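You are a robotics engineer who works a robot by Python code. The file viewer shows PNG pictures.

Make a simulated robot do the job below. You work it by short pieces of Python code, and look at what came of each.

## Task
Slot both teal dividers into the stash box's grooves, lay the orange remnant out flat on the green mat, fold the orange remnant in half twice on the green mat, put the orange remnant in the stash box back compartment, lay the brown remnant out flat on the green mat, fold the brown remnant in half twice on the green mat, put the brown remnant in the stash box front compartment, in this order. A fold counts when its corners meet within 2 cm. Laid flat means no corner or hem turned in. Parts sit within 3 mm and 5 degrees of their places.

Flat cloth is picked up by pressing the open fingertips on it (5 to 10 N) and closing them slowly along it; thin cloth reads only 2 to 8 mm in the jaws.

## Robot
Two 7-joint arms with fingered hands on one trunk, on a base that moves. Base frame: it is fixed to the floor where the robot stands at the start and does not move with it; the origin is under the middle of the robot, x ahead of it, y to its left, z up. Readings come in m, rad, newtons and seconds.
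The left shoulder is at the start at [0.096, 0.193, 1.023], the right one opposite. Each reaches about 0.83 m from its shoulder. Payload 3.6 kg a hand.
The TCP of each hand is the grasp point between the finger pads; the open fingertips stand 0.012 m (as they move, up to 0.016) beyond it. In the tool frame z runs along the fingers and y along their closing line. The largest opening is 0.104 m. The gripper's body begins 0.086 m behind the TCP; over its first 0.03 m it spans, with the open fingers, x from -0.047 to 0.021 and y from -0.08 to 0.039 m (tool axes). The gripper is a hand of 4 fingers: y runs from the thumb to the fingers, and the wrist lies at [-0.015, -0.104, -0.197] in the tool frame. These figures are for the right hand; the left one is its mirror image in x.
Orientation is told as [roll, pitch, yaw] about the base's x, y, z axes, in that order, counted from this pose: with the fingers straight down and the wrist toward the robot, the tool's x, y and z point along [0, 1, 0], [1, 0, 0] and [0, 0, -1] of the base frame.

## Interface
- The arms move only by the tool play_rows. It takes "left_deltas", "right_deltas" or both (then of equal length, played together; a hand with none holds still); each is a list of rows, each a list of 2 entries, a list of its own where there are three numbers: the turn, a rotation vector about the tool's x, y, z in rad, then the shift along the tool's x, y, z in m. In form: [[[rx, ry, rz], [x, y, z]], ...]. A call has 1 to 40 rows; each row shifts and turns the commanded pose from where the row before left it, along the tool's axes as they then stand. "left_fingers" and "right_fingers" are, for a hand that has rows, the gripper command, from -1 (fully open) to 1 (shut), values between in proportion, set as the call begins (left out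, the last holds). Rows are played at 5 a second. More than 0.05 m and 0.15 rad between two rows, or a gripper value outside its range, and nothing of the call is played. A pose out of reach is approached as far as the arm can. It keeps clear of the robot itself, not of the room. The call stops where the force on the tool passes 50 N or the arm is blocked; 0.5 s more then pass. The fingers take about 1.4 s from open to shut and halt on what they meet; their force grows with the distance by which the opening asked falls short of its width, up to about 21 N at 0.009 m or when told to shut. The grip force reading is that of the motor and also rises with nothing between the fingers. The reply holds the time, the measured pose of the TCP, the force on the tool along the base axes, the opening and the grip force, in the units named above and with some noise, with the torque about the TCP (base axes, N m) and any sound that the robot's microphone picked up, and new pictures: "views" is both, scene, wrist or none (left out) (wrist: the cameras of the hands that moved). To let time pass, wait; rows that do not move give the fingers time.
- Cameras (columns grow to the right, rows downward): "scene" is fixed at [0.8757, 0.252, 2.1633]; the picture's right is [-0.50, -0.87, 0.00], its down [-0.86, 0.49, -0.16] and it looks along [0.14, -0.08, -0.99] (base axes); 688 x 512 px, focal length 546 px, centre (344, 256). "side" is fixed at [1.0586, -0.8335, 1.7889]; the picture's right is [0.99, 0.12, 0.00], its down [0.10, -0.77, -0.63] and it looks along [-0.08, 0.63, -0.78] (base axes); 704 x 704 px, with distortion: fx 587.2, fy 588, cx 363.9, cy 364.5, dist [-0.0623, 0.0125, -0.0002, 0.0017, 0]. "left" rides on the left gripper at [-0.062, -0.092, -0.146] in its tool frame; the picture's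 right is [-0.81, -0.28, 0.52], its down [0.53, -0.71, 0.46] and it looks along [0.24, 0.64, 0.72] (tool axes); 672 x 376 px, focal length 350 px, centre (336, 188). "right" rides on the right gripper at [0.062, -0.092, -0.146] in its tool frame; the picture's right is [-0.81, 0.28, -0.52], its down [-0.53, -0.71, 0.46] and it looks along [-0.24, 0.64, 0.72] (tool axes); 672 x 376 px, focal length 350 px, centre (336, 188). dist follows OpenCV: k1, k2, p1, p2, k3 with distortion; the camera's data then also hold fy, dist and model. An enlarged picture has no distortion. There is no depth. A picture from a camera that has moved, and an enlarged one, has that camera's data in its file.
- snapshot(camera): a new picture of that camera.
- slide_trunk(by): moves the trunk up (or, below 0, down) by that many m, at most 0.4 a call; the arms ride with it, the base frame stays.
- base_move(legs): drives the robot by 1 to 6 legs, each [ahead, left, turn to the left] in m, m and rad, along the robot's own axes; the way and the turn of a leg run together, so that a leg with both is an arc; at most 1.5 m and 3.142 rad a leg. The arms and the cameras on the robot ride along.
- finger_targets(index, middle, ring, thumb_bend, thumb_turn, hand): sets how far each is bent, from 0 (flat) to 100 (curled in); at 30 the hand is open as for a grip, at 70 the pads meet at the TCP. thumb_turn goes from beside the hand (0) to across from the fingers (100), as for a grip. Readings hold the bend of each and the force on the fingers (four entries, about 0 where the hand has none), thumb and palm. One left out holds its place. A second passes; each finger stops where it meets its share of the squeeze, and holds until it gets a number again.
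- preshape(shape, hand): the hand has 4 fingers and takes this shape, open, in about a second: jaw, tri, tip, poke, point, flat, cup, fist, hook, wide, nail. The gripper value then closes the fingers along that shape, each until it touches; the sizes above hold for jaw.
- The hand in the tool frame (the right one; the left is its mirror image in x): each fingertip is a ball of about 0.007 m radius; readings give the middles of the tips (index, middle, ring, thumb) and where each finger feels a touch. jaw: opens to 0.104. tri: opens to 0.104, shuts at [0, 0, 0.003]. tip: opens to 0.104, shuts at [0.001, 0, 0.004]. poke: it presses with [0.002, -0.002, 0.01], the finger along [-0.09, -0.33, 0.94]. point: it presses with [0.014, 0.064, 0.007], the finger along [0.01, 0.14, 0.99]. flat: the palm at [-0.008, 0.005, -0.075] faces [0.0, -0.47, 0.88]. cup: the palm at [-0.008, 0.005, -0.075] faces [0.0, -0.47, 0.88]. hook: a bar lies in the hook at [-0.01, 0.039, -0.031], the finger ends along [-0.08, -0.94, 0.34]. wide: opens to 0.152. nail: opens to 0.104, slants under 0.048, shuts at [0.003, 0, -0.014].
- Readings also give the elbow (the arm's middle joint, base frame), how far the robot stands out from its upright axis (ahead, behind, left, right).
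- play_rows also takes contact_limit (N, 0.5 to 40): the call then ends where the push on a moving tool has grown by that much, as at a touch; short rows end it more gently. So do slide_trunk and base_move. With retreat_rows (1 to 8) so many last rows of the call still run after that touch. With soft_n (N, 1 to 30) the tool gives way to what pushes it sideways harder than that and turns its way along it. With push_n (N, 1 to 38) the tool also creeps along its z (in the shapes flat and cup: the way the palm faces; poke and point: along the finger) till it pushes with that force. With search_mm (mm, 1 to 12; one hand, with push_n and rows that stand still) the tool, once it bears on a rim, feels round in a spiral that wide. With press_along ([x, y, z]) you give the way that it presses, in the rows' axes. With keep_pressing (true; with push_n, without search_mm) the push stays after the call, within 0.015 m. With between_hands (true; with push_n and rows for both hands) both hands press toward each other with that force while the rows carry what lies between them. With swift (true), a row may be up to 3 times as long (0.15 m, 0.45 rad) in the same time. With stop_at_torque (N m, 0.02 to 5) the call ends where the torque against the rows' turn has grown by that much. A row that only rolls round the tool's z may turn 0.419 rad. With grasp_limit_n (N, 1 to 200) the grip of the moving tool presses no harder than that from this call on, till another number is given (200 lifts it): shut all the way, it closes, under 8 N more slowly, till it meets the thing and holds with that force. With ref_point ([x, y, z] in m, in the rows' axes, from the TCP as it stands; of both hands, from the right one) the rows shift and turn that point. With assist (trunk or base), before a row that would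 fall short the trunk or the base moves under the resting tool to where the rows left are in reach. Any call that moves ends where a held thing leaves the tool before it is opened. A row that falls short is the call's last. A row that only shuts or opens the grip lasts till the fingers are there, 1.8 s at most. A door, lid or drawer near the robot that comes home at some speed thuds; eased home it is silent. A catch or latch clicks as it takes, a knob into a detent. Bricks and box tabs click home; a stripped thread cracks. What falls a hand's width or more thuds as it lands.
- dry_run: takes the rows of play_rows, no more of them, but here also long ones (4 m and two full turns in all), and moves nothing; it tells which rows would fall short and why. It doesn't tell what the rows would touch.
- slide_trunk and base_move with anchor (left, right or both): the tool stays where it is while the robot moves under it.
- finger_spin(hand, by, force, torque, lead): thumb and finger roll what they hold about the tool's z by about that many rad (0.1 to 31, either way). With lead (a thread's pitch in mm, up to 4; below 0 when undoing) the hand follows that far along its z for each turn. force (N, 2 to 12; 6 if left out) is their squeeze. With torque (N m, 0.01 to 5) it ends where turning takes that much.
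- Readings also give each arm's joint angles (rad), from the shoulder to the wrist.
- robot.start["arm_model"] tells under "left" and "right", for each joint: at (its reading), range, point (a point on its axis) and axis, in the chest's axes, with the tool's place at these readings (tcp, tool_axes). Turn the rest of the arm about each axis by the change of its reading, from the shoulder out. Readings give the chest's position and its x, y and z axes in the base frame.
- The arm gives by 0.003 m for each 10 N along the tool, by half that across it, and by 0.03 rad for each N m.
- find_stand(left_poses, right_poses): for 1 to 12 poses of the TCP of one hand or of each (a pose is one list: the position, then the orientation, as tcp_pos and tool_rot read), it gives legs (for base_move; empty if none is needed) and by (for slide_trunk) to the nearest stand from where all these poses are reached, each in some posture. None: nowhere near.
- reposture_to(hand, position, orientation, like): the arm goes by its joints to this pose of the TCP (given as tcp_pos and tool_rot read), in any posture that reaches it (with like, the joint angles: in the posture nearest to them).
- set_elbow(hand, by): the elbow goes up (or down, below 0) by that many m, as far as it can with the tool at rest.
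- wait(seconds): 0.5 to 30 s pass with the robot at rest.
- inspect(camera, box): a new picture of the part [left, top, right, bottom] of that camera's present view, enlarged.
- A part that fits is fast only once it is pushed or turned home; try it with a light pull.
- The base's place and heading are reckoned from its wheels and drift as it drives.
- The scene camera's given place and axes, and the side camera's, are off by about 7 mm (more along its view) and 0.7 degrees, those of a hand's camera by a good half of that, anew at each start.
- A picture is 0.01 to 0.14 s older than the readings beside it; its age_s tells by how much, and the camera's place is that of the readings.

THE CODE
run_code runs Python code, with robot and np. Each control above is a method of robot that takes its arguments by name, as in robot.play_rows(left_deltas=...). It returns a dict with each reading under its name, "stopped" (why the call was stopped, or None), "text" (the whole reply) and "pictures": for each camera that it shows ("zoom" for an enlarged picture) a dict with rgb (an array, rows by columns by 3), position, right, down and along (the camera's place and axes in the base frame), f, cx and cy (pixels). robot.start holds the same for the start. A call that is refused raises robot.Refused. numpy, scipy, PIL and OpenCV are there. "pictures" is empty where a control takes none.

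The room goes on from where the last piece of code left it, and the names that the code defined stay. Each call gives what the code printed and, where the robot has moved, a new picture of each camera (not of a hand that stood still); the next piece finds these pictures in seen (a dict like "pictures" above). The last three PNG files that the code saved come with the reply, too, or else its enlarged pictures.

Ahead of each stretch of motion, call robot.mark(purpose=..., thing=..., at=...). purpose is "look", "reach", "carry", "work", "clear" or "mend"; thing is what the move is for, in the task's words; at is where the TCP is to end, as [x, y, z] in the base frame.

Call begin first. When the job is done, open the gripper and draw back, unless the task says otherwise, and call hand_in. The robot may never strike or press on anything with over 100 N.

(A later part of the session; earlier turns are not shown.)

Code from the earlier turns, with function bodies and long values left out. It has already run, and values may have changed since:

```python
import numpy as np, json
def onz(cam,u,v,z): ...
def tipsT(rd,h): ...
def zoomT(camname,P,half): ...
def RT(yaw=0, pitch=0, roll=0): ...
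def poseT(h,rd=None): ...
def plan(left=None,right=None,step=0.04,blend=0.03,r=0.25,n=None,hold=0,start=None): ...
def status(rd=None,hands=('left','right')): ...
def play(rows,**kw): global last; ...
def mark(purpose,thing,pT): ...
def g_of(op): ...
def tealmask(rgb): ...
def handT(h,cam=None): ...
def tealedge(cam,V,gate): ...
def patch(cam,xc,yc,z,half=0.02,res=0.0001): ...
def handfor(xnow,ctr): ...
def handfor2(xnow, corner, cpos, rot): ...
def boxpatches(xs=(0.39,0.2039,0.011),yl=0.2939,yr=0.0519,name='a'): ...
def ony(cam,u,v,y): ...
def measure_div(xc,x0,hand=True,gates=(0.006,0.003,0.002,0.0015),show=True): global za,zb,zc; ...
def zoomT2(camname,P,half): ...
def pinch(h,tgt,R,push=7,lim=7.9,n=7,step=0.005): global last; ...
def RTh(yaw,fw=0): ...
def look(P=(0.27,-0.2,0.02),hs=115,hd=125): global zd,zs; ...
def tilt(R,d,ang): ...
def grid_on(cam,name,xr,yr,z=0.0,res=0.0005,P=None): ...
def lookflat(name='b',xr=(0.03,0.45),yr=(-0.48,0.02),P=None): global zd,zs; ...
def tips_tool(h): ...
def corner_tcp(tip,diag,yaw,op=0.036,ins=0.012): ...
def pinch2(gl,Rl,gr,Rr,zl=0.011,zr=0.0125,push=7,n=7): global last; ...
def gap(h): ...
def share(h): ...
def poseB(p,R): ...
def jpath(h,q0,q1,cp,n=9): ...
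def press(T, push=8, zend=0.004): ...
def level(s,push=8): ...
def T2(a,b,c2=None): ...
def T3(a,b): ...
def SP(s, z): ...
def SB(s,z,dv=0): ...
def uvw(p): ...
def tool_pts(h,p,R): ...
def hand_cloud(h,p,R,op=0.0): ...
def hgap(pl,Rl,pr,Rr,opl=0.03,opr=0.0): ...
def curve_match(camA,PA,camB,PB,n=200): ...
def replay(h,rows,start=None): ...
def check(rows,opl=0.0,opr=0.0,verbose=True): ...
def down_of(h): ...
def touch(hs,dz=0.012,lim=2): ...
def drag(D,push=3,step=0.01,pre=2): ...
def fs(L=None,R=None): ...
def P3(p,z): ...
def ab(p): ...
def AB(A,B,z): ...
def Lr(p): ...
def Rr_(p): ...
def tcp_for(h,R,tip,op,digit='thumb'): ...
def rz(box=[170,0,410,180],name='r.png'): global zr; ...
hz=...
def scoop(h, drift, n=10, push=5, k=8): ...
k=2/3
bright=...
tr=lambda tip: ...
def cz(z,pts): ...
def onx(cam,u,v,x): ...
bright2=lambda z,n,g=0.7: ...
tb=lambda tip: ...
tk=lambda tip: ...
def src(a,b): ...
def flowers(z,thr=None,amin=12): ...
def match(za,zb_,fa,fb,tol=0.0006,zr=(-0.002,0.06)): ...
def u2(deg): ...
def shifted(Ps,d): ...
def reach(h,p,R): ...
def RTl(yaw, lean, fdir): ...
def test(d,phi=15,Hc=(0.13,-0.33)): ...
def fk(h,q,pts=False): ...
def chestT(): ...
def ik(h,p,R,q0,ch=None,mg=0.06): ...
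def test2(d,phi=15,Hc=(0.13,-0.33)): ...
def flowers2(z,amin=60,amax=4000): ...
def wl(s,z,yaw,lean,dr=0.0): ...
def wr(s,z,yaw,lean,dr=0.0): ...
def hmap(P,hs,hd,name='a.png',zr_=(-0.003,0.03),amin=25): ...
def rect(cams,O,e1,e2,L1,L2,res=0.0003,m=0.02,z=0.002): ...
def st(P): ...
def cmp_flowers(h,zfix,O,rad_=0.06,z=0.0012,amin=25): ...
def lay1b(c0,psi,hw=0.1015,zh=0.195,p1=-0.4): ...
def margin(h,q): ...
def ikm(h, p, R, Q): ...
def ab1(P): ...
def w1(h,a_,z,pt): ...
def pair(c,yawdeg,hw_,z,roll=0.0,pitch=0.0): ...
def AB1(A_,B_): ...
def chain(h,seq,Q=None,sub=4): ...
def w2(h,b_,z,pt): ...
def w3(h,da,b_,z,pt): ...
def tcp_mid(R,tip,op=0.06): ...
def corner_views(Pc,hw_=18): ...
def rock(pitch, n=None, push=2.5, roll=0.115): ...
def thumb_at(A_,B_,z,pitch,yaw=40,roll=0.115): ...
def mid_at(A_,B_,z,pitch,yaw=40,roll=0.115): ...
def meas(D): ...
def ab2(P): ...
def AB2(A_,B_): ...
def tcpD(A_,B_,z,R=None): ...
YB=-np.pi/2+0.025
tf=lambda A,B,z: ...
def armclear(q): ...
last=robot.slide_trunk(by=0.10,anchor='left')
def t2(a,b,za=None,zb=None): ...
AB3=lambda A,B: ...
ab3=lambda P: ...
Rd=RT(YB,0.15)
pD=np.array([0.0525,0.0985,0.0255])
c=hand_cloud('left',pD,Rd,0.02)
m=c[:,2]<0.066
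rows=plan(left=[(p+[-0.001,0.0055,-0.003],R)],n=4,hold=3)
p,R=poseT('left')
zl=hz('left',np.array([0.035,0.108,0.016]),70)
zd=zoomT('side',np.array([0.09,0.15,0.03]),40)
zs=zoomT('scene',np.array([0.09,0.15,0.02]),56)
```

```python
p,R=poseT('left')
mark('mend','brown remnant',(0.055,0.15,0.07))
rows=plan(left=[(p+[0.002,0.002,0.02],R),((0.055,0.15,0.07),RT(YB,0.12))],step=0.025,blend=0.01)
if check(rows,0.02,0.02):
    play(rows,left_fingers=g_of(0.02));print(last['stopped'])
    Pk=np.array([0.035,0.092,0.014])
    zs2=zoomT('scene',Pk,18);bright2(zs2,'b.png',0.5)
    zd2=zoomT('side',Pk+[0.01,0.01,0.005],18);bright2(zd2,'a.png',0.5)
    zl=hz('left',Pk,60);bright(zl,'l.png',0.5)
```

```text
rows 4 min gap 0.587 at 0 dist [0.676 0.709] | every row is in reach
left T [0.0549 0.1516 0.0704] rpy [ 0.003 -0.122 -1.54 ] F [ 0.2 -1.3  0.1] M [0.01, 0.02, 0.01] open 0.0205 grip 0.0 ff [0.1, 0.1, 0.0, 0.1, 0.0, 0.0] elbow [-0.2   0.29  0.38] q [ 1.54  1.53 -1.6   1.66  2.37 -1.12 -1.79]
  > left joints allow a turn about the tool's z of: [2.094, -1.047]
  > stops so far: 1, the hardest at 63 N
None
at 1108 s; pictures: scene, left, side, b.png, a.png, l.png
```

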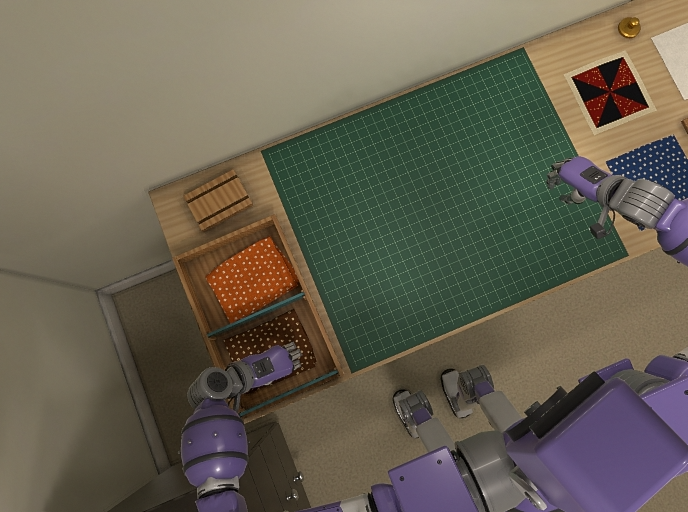

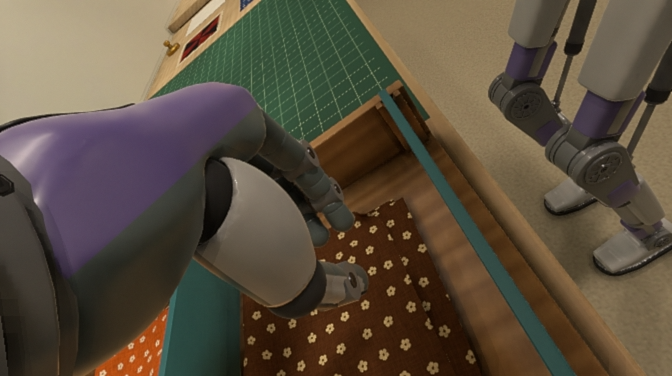

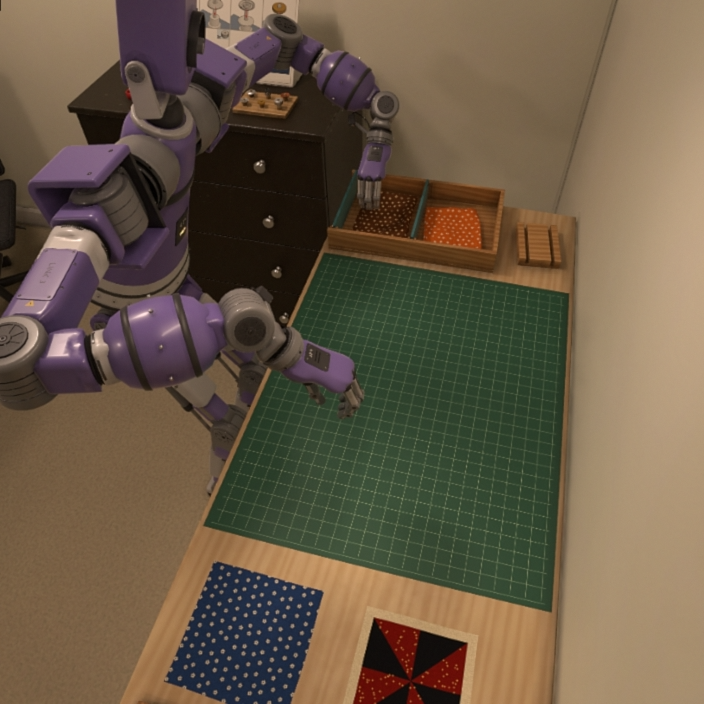

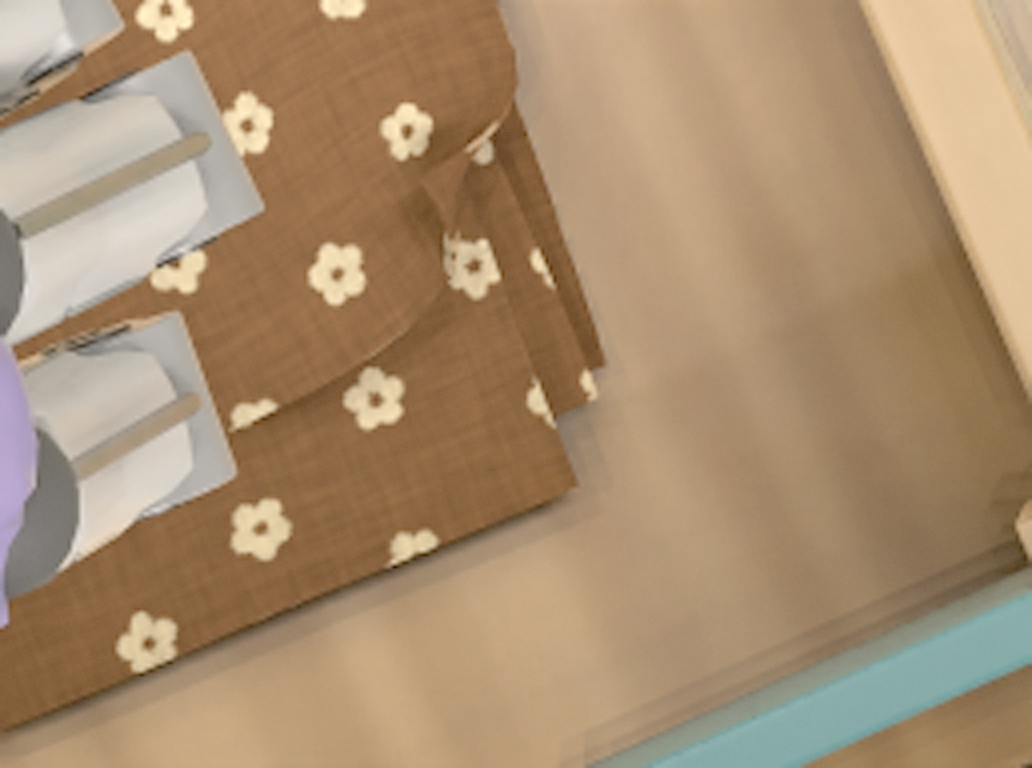

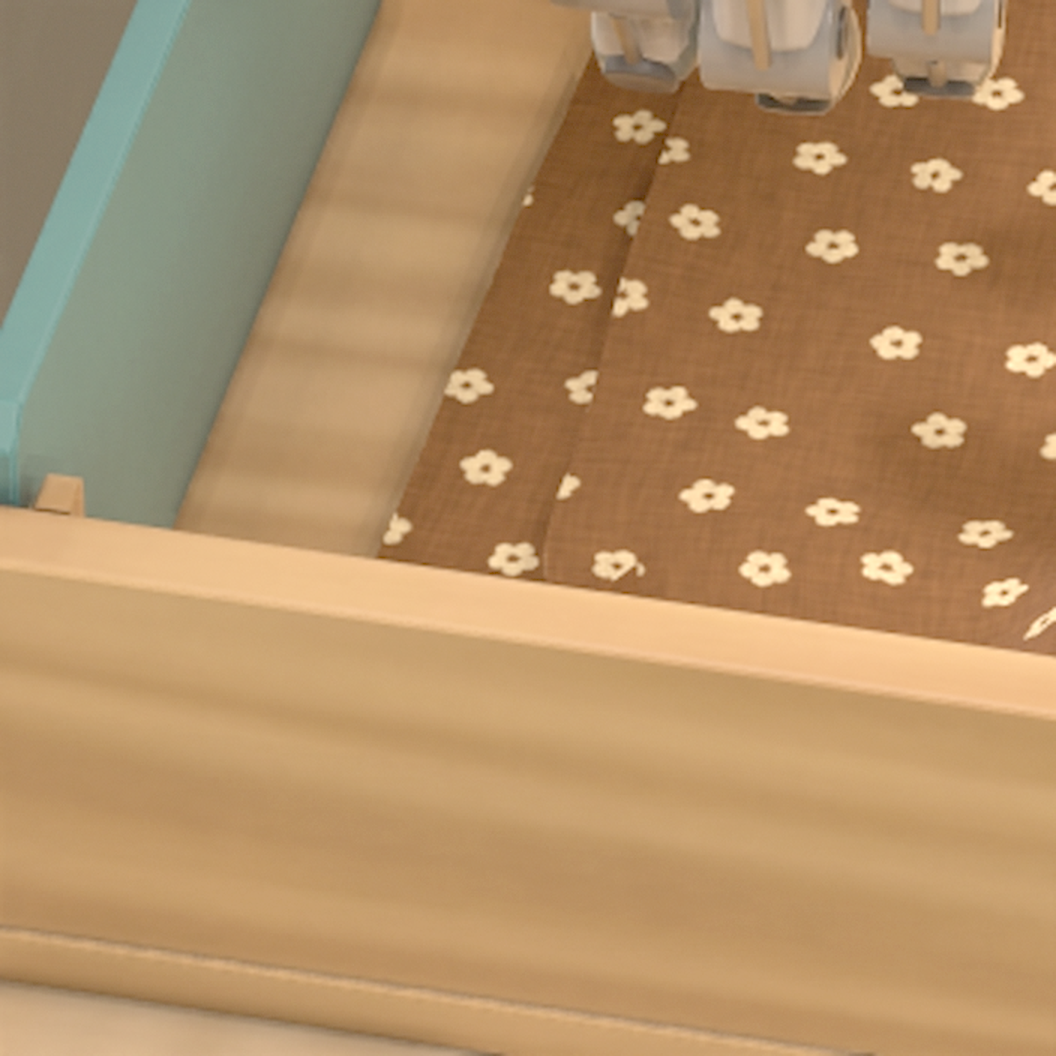

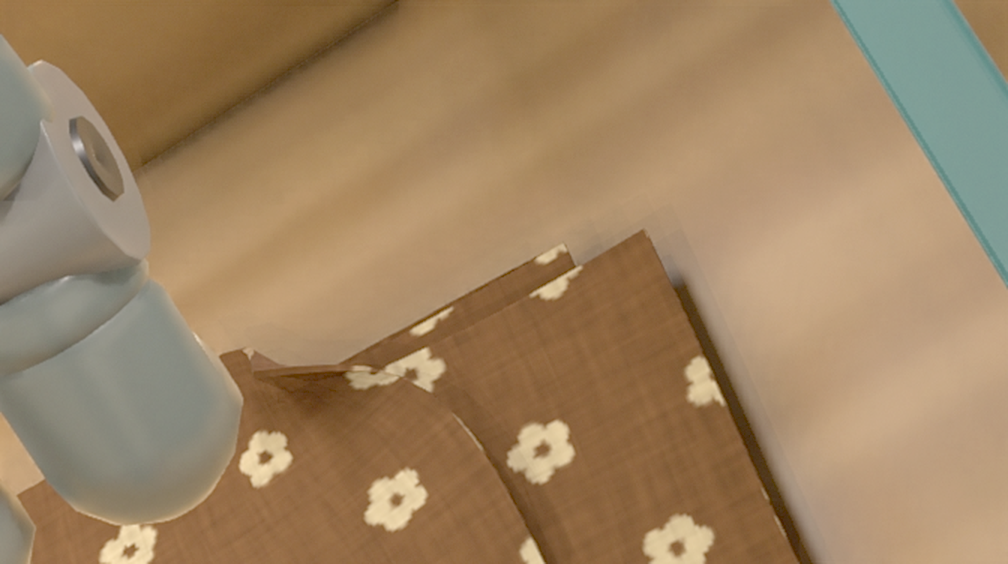

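```python
o=meas(dict(D=[(zs2,421,182),(zl,253,373)],W=[(zs2,577,486),(zl,645,230)],Rc=[(zs2,597,399),(zl,567,243)],f1=[(zs2,337,272),(zl,396,500)],f2=[(zs2,406,131),(zl,265,458)],fh=[(zs2,450,252),(zl,365,378)],fe=[(zs2,467,152),(zl,247,352)]))
for n,p in o.items(): print(n,p.round(4))
print('N',onz(zs2,605/1.5,365/1.5,0.008))
print('edge',[onz(zs2,u/1.5,v/1.5,0.014).round(4) for u,v in ((514,90),(497,0),(410,325),(360,365),(232,431))])
print('W edge',[onz(zs2,u/1.5,v/1.5,0.010).round(4) for u,v in ((465,200),(530,380))])
print('rim inner',[onz(zs2,u/1.5,v/1.5,0.06).round(4) for u,v in ((860,0),(1032,425))])
```

```text
D [-0.2273  0.0833  0.022 ] [0.0008, 0.0008]
W [-0.2471  0.0562  0.0098] [0.001, 0.001]
Rc [-0.2388  0.0585  0.0079] [0.001, 0.001]
f1 [-0.2394  0.0869  0.0118] [0.0009, 0.0009]
f2 [-0.2241  0.0873  0.0119] [0.0009, 0.0009]
fh [-0.2323  0.0781  0.0148] [0.0006, 0.0006]
fe [-0.2228  0.0808  0.0193] [0.0008, 0.0008]
{'W-D': 0.0357, 'Rc-D': 0.0307, 'Rc-W': 0.0088, 'f1-D': 0.0162, 'f1-W': 0.0317, 'f1-Rc': 0.0287, 'f2-D': 0.0114, 'f2-W': 0.0387, 'f2-Rc': 0.0326, 'f2-f1': 0.0153, 'fh-D': 0.0102, 'fh-W': 0.0268, 'fh-Rc': 0.0217, 'fh-f1': 0.0117, 'fh-f2': 0.0127, 'fe-D': 0.0058, 'fe-W': 0.0358, 'fe-Rc': 0.0297, 'fe-f1': 0.0192, 'fe-f2': 0.01, 'fe-fh': 0.0109}
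D [0.0577 0.0927 0.022 ]
W [0.0243 0.0904 0.0098]
Rc [0.0313 0.0855 0.0079]
f1 [0.0527 0.1042 0.0118]
f2 [0.0628 0.0928 0.0119]
fh [0.0505 0.0931 0.0148]
fe [0.0586 0.0876 0.0193]
N [0.035  0.0838 0.008 ]
edge [array([0.0632, 0.0817, 0.014 ]), array([0.072 , 0.0799, 0.014 ]), array([0.046 , 0.0997, 0.014 ]), array([0.0443, 0.1057, 0.014 ]), array([0.0433, 0.1197, 0.014 ])]
W edge [array([0.0552, 0.0904, 0.01  ]), array([0.0365, 0.091 , 0.01  ])]
rim inner [array([0.0579, 0.0454, 0.06  ]), array([0.0148, 0.0454, 0.06  ])]
at 1108 s; pictures: none, as the robot has not moved
```

```python
OPD=0.013;Rd=RT(YB,0.2)
th=lambda P,R=None,op=None: tcp_for('left',Rd if R is None else R,np.array(P),OPD if op is None else op,'thumb')
pD=th((0.063,0.1065,0.017))
c=hand_cloud('left',pD,Rd,OPD);m=c[:,2]<0.066;print('min y under rim',c[m,1].min().round(4))
rows=plan(left=[(pD+[0,0.008,0.04],Rd),(pD+[0,0.001,0.012],Rd)],step=0.025,blend=0.012)
mark('reach','brown remnant',pD)
if check(rows,0.02,0.02):
    play(rows,left_fingers=g_of(OPD))
    if not last['stopped']:
        play(plan(left=[(pD-[0,0,0.003],Rd)],step=0.004,r=0),contact_limit=2)
    print(last['stopped']);print(tipsT(last,'left'))
    zl=hz('left',np.array([0.048,0.094,0.016]),60);bright(zl,'l.png',0.5)
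```

```text
min y under rim 0.0544
rows 4 min gap 0.577 at 2 dist [0.661 0.696] | every row is in reach
left T [0.0636 0.0953 0.034 ] rpy [-0.002 -0.194 -1.546] F [ 0.9 -0.1  0.1] M [-0.04, -0.02, 0.03] open 0.0158 grip 3.9 ff [0.0, 0.0, 0.1, 0.1, 0.0, 0.0] elbow [-0.17  0.28  0.36] q [ 1.45  1.41 -1.62  1.68  2.42 -0.98 -1.81]
  > left joints allow a turn about the tool's z of: [2.094, -0.873]
  > stops so far: 1, the hardest at 63 N
STOPPED: stopped in row 4 (left hand): the force on the tool changed by as much as was asked; the commanded pose now lies on the row's line, as far along as the tool got
left T [0.0634 0.091  0.0247] rpy [ 0.    -0.194 -1.546] F [ 0.3 -0.5  1. ] M [0.02, -0.02, 0.0] open 0.0123 grip 0.0 ff [0.1, 0.1, 0.1, 0.0, 0.0, 0.0] elbow [-0.16  0.28  0.36] q [ 1.53  1.4  -1.73  1.67  2.45 -0.96 -1.84]
  > left joints allow a turn about the tool's z of: [2.094, -0.873]
  > stops so far: 1, the hardest at 63 N
  > stopped in row 4 (left hand): the force on the tool changed by as much as was asked; the commanded pose now lies on the row's line, as far along as the tool got
stopped in row 4 (left hand): the force on the tool changed by as much as was asked; the commanded pose now lies on the row's line, as far along as the tool got
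[[0.0574 0.0761 0.0234]
 [0.0741 0.0767 0.024 ]
 [0.0915 0.0775 0.0283]
 [0.0637 0.1049 0.0185]]
at 1110 s; pictures: scene, left, side, l.png
```

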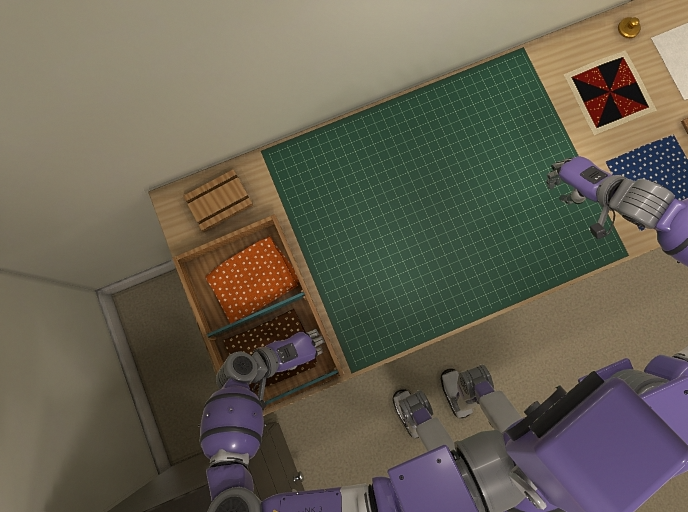

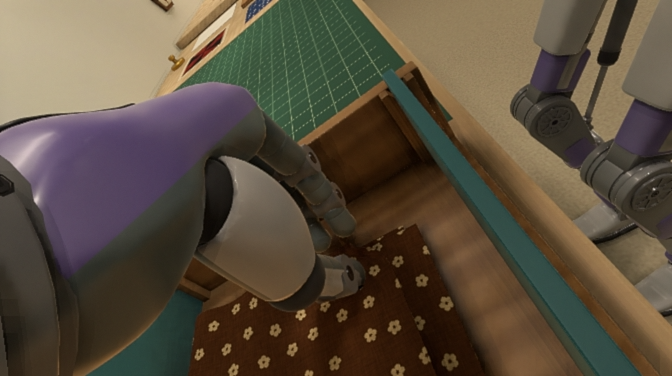

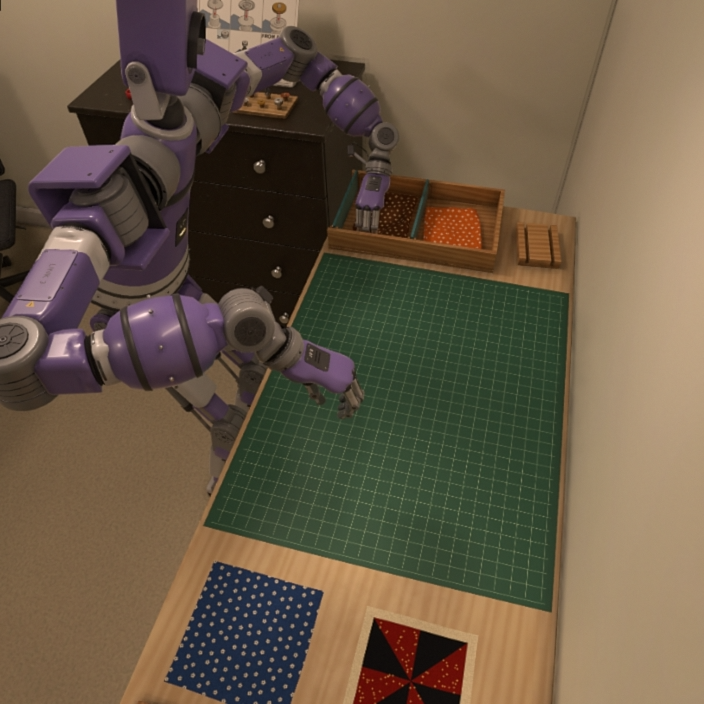

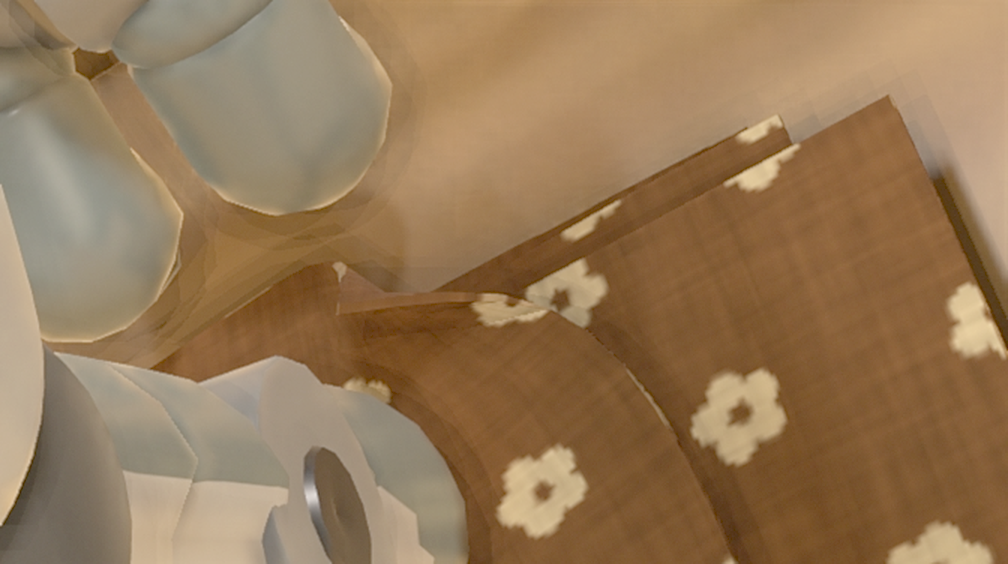

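```python
status()
Pk=np.array([0.045,0.095,0.014])
zs2=zoomT('scene',Pk,24); bright2(zs2,'a_scene.png',0.8)
zl=hz('left',Pk,70); bright(zl,'a_left.png',0.8)
```

```text
STOPPED: stopped in row 4 (left hand): the force on the tool changed by as much as was asked; the commanded pose now lies on the row's line, as far along as the tool got
left T [0.0634 0.091  0.0247] rpy [ 0.    -0.194 -1.546] F [ 0.3 -0.5  1. ] M [0.02, -0.02, 0.0] open 0.0123 grip 0.0 ff [0.1, 0.1, 0.1, 0.0, 0.0, 0.0] elbow [-0.16  0.28  0.36] q [ 1.53  1.4  -1.73  1.67  2.45 -0.96 -1.84]
right T [ 0.1686 -0.538   0.1985] rpy [ 0.005 -0.002  0.176] F [ 0.5 -1.3 -0.1] M [0.01, -0.01, 0.0] open 0.0201 grip 0.0 ff [0.0, 0.1, 0.1, 0.0, 0.0, 0.0] elbow [-0.18 -0.72  0.4 ] q [ 2.12  1.51 -1.75  2.14  1.24 -0.97  0.56]
  > left joints allow a turn about the tool's z of: [2.094, -0.873]
  > stops so far: 1, the hardest at 63 N
  > stopped in row 4 (left hand): the force on the tool changed by as much as was asked; the commanded pose now lies on the row's line, as far along as the tool got
at 1110 s; pictures: a_scene.png, l.png, a_left.png
```

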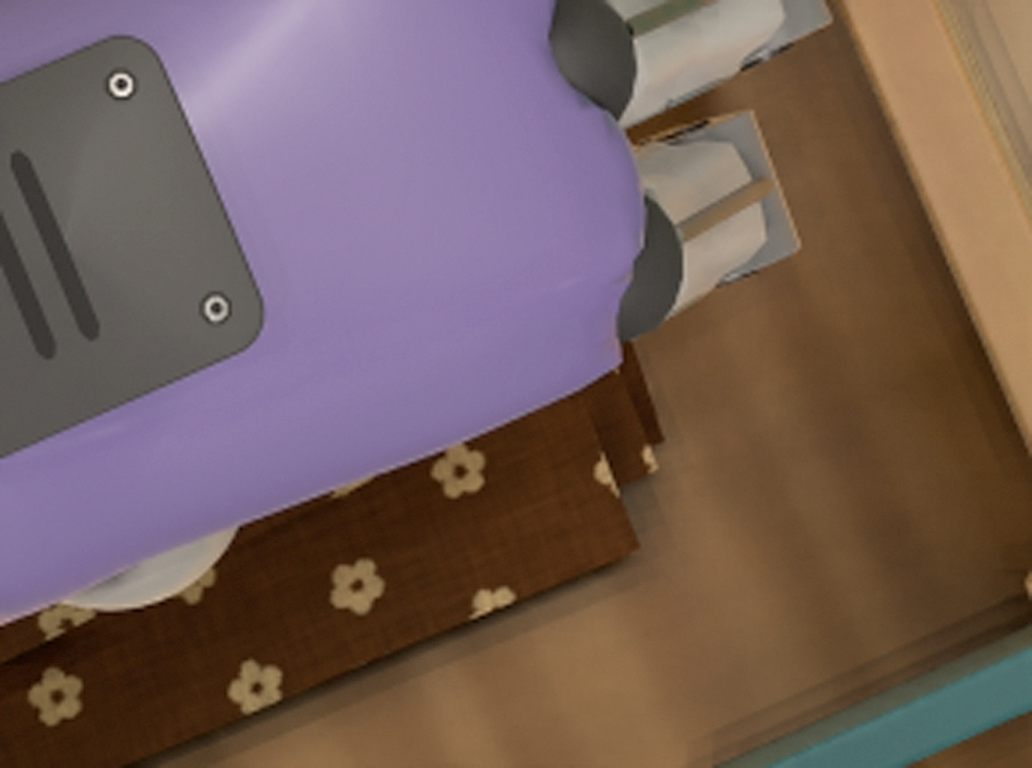

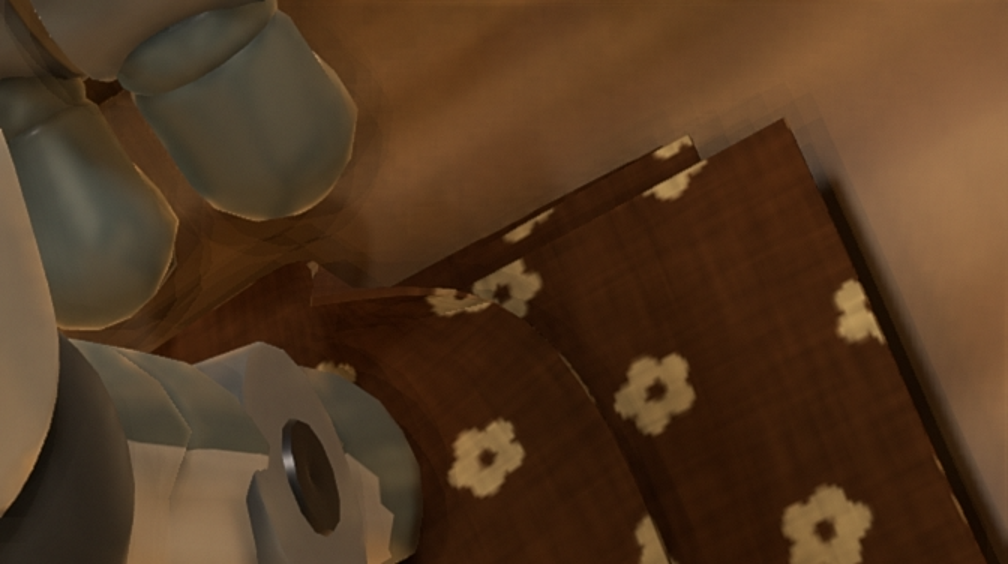

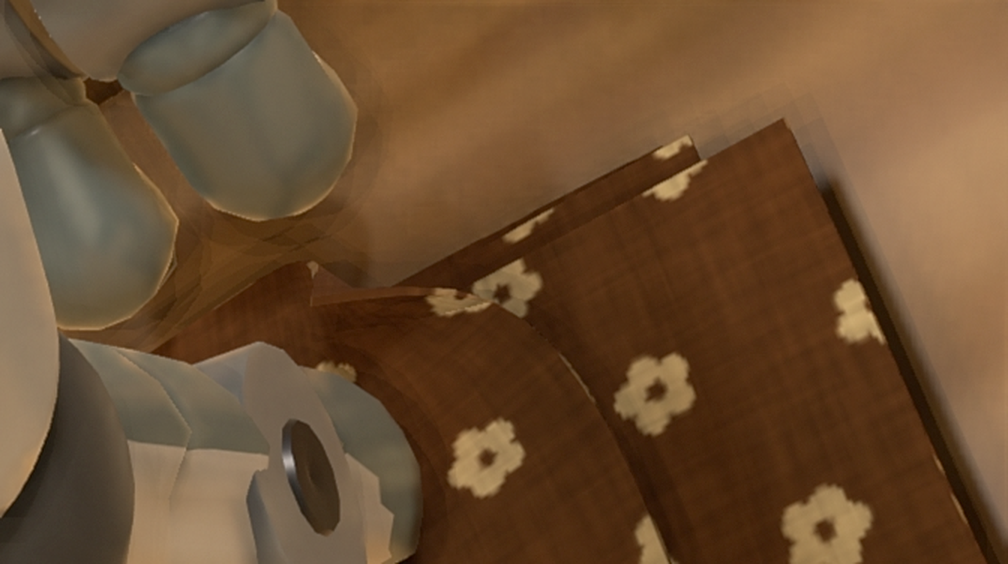

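```python
for sh in (0,0.006,0.011):
  for pit in (0.1,0.2):
    R=RT(YB,pit)
    p=tcp_for('left',R,np.array([0.059,0.097+sh,0.020]),0.013,'thumb')
    C=hand_cloud('left',p,R,0.013); m=C[:,2]<0.066
    idx=p+R@np.array([-0.006,0.013/2+0.0075,0.004])
    print(sh,pit,np.round(p,4),'miny',C[m,1].min().round(4),'minx',C[m,0].min().round(4),'idx',np.round(idx,4))
print(np.round(tipsT(last,'left'),4))
```

```text
0 0.1 [0.0594 0.0829 0.0244] miny 0.0413 minx 0.0417 idx [0.0537 0.0684 0.0219]
0 0.2 [0.0593 0.0834 0.0258] miny 0.0449 minx 0.0417 idx [0.0537 0.0687 0.0247]
0.006 0.1 [0.0594 0.0889 0.0244] miny 0.0473 minx 0.0417 idx [0.0537 0.0744 0.0219]
0.006 0.2 [0.0593 0.0894 0.0258] miny 0.0509 minx 0.0417 idx [0.0537 0.0747 0.0247]
0.011 0.1 [0.0594 0.0939 0.0244] miny 0.0523 minx 0.0417 idx [0.0537 0.0794 0.0219]
0.011 0.2 [0.0593 0.0944 0.0258] miny 0.0559 minx 0.0417 idx [0.0537 0.0797 0.0247]
[[0.0574 0.0761 0.0234]
 [0.0741 0.0767 0.024 ]
 [0.0915 0.0775 0.0283]
 [0.0637 0.1049 0.0185]]
at 1110 s; pictures: none, as the robot has not moved
```

```python
p0=poseT('left')[0]
mark('mend','brown remnant',p0+[0,0.010,0])
drag({'left':(0,0.010)},push=2,step=0.005,pre=2)
print(np.round(tipsT(last,'left'),4))
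Pk=np.array([0.045,0.105,0.014])
zs2=zoomT('scene',Pk,24); bright2(zs2,'a_scene.png',0.8)
zl=hz('left',Pk,70); bright(zl,'a_left.png',0.8)
```

```text
left T [0.063  0.103  0.0248] rpy [ 0.    -0.194 -1.546] F [ 0.5 -1.3  1. ] M [0.0, 0.0, 0.04] open 0.014 grip 0.0 ff [0.0, 0.0, 0.0, 0.1, 0.0, 0.0] elbow [-0.16  0.28  0.36] q [ 1.52  1.4  -1.72  1.64  2.46 -0.98 -1.87]
  > left joints allow a turn about the tool's z of: [2.094, -0.873]
  > stops so far: 1, the hardest at 63 N
[[0.0571 0.0881 0.0235]
 [0.0738 0.0888 0.0241]
 [0.0912 0.0895 0.0284]
 [0.0634 0.1169 0.0186]]
at 1112 s; pictures: scene, left, side, a_scene.png, l.png, a_left.png
```

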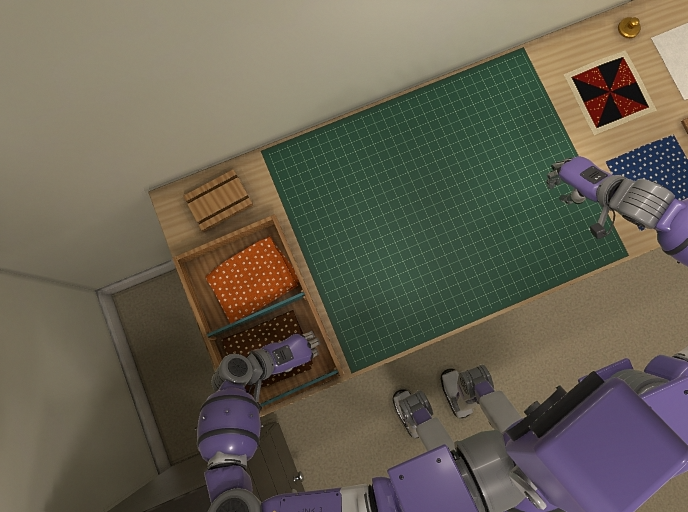

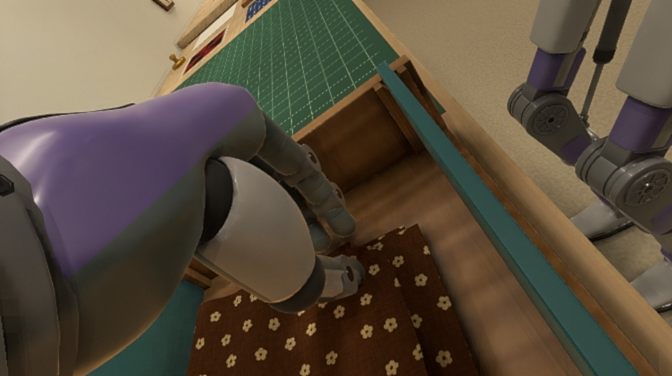

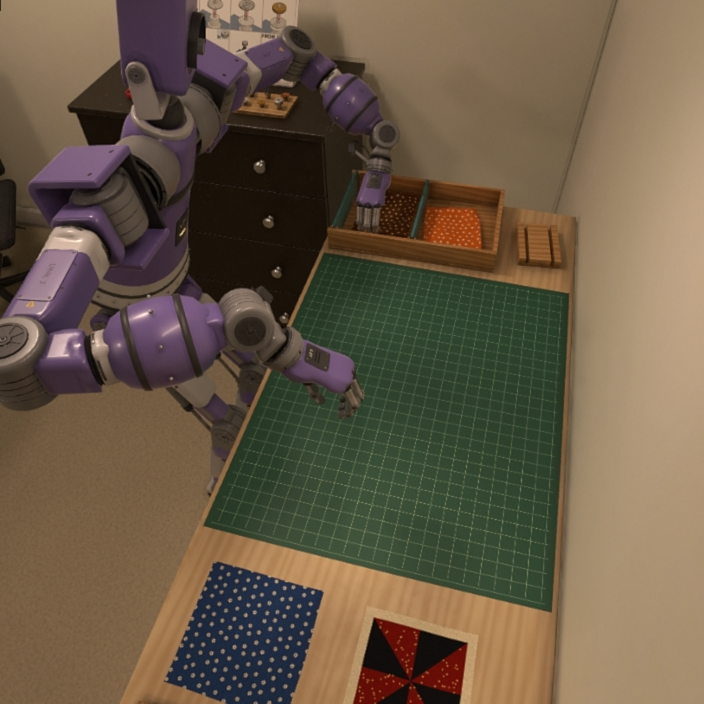

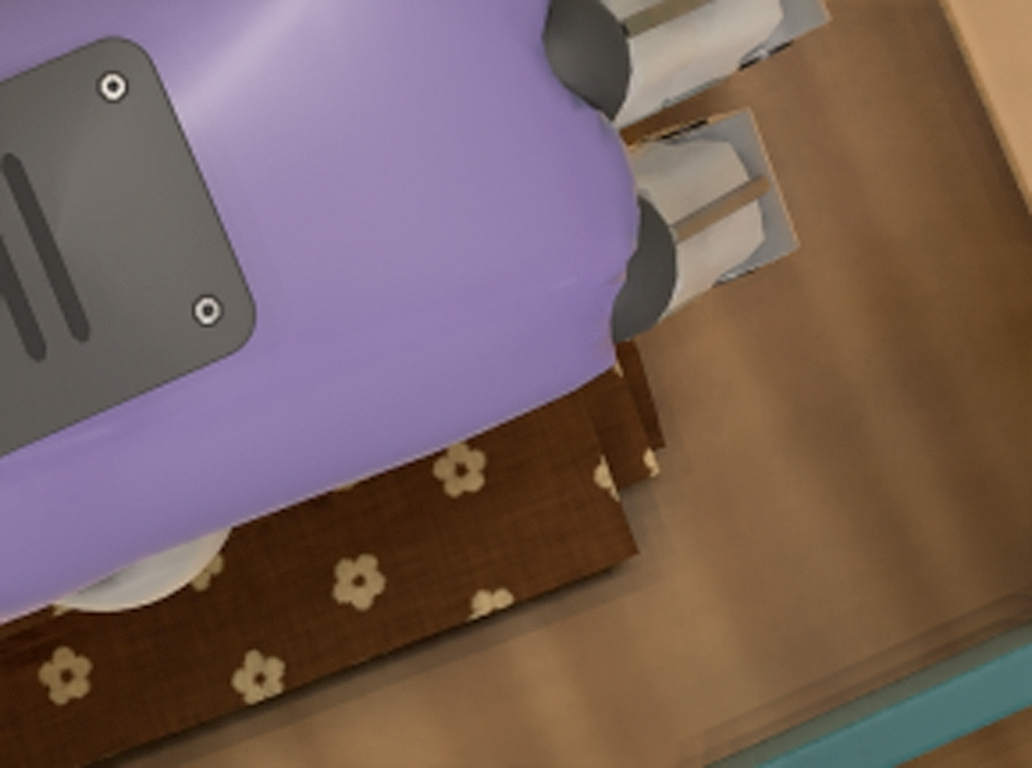

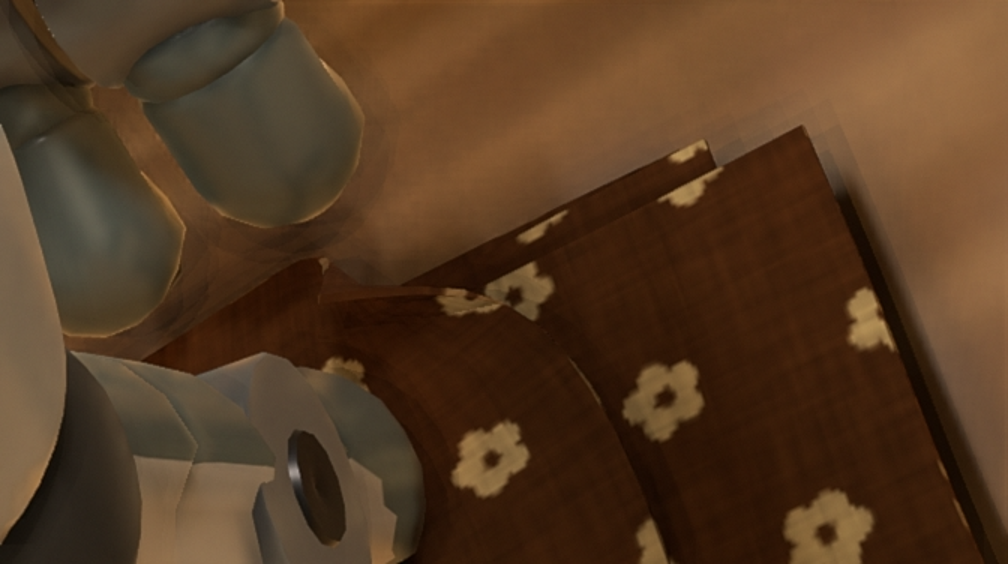

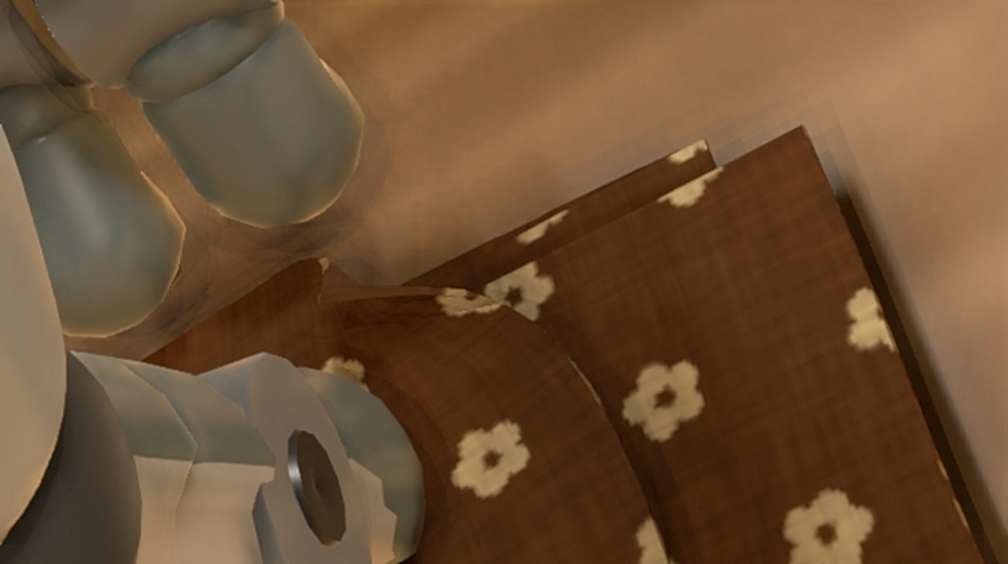

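```python
Rd=RT(YB,0.08)
pt=th([0.0600,0.1085,0.0198])
C=hand_cloud('left',pt,Rd,0.013); m=C[:,2]<0.066; print(pt,C[m,1].min())
pm=tcp_for('left',RT(YB,0.16),np.array([0.0625,0.1145,0.0205]),0.013,'thumb')
rows=plan(left=[(pm,RT(YB,0.16)),(pt,Rd)],step=0.006,blend=0.004)
if check(rows,0.013,0.02):
    mark('mend','brown remnant',pt)
    play(rows,contact_limit=3)
print(np.round(tipsT(last,'left'),4))
Pk=np.array([0.05,0.103,0.016])
zl=hz('left',Pk,60); bright(zl,'a_left.png',0.7)
```

```text
[0.0604 0.0943 0.0239] 0.052091930123124484
rows 8 min gap 0.577 at 7 dist [0.665 0.672] | every row is in reach
STOPPED: stopped in row 8 (left hand): the force on the tool changed by as much as was asked; the commanded pose now lies on the row's line, as far along as the tool got
left T [0.0605 0.0948 0.0244] rpy [ 0.001 -0.091 -1.542] F [-0.7 -0.2  1. ] M [-0.02, 0.01, 0.0] open 0.011 grip 0.0 ff [0.0, 1.3, 0.0, 0.0, 0.0, 0.0] elbow [-0.16  0.28  0.37] q [ 1.56  1.42 -1.73  1.75  2.28 -0.9  -1.7 ]
  > left_touch: [-, [0.0113, 0.0499, -0.0295], -, -]
  > left joints allow a turn about the tool's z of: [2.269, -0.698]
  > stops so far: 1, the hardest at 63 N
  > stopped in row 8 (left hand): the force on the tool changed by as much as was asked; the commanded pose now lies on the row's line, as far along as the tool got
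[[0.0547 0.0801 0.0216]
 [0.0726 0.0815 0.0217]
 [0.0888 0.0812 0.0265]
 [0.0608 0.1093 0.0196]]
at 1114 s; pictures: scene, left, side, l.png, a_left.png
```

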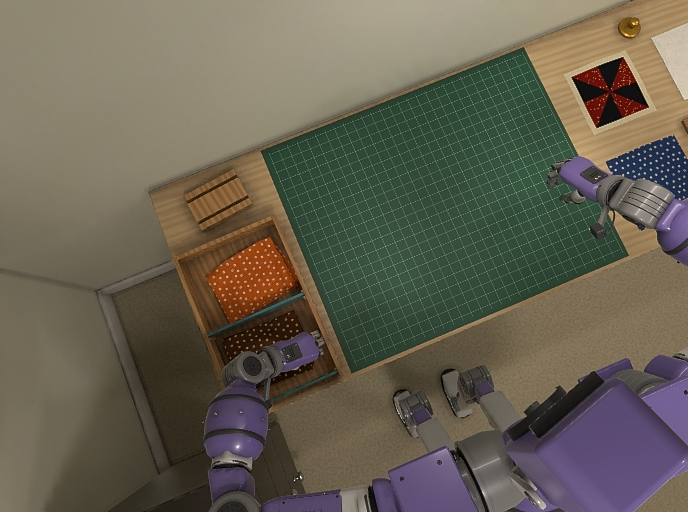

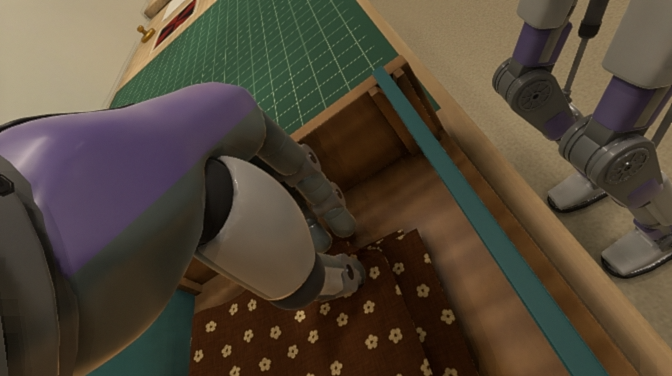

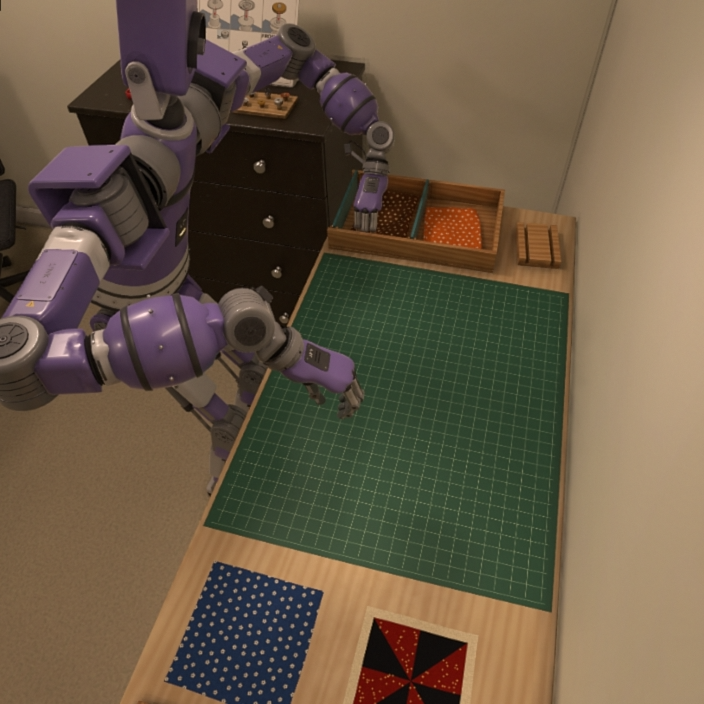

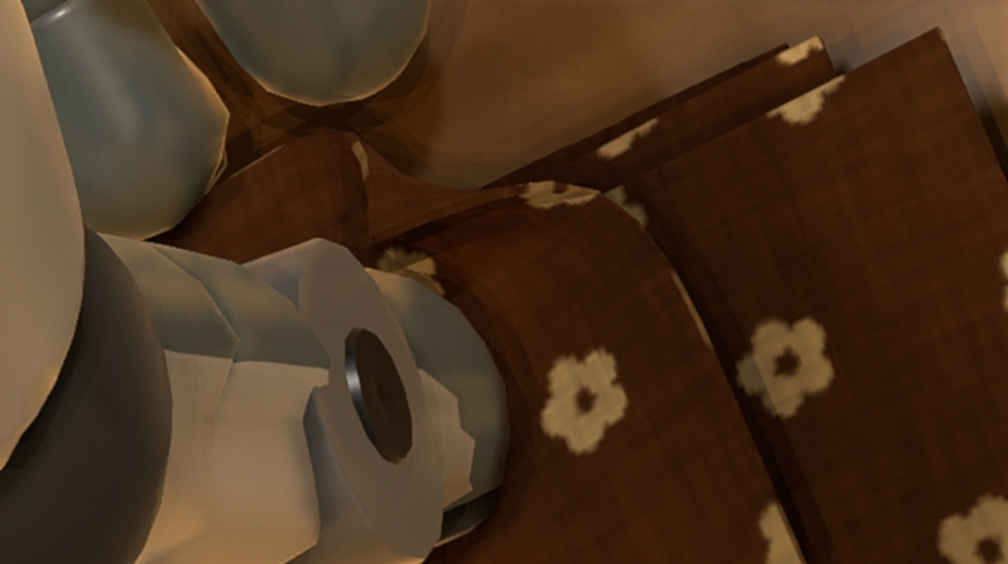

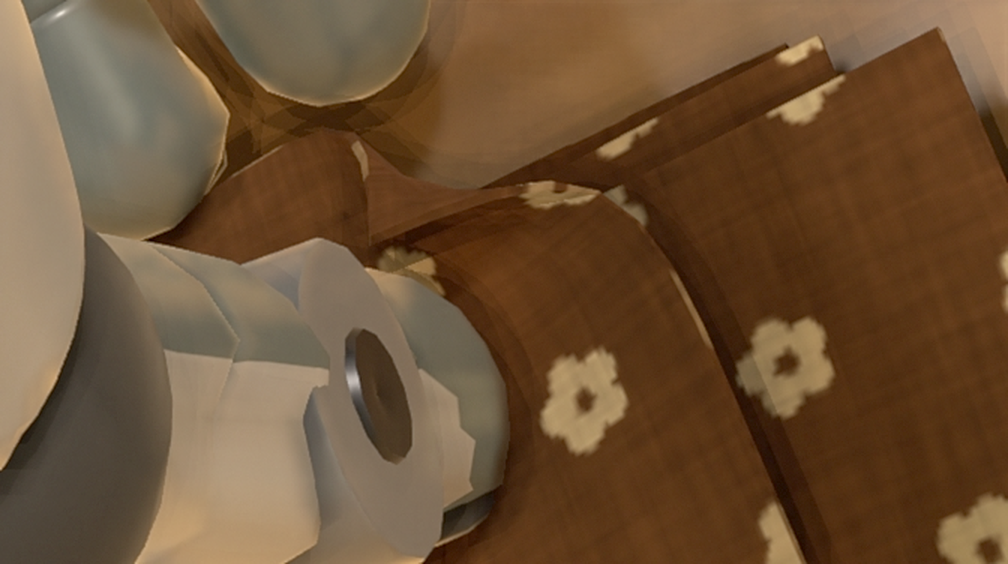

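```python
p0=poseT('left')[0]
pt=p0+[-0.0005,0.0045,-0.0008]
rows=plan(left=[(pt,Rd)],n=3,r=0,hold=4)
mark('mend','brown remnant',pt)
play(rows,left_fingers=1.0,grasp_limit_n=8)
print(np.round(tipsT(last,'left'),4),gap('left'))
Pk=np.array([0.05,0.103,0.016])
zl=hz('left',Pk,60); bright(zl,'a_left.png',0.7)
```

```text
STOPPED: stopped in row 7 (left hand): the force on the tool passed its limit at 61 N (the readings are from after the stop); the commanded pose is now the measured one
left T [0.0613 0.0976 0.022 ] rpy [-0.001 -0.083 -1.55 ] F [-0.2 -0.6  0.9] M [-0.02, -0.06, -0.01] open 0.0 grip 7.9 ff [0.1, 0.1, 0.0, 0.0, 0.0, 0.1] elbow [-0.16  0.28  0.37] q [ 1.56  1.41 -1.73  1.74  2.28 -0.92 -1.7 ]
  > left joints allow a turn about the tool's z of: [2.269, -0.698]
  > stops so far: 2, the hardest at 63 N
  > stopped in row 7 (left hand): the force on the tool passed its limit at 61 N (the readings are from after the stop); the commanded pose is now the measured one
[[0.0545 0.0918 0.0172]
 [0.0722 0.0975 0.0178]
 [0.0894 0.098  0.0224]
 [0.0626 0.1008 0.0187]] 0.0061
at 1117 s; hardest force stop 61 N; pictures: scene, left, side, l.png, a_left.png
```

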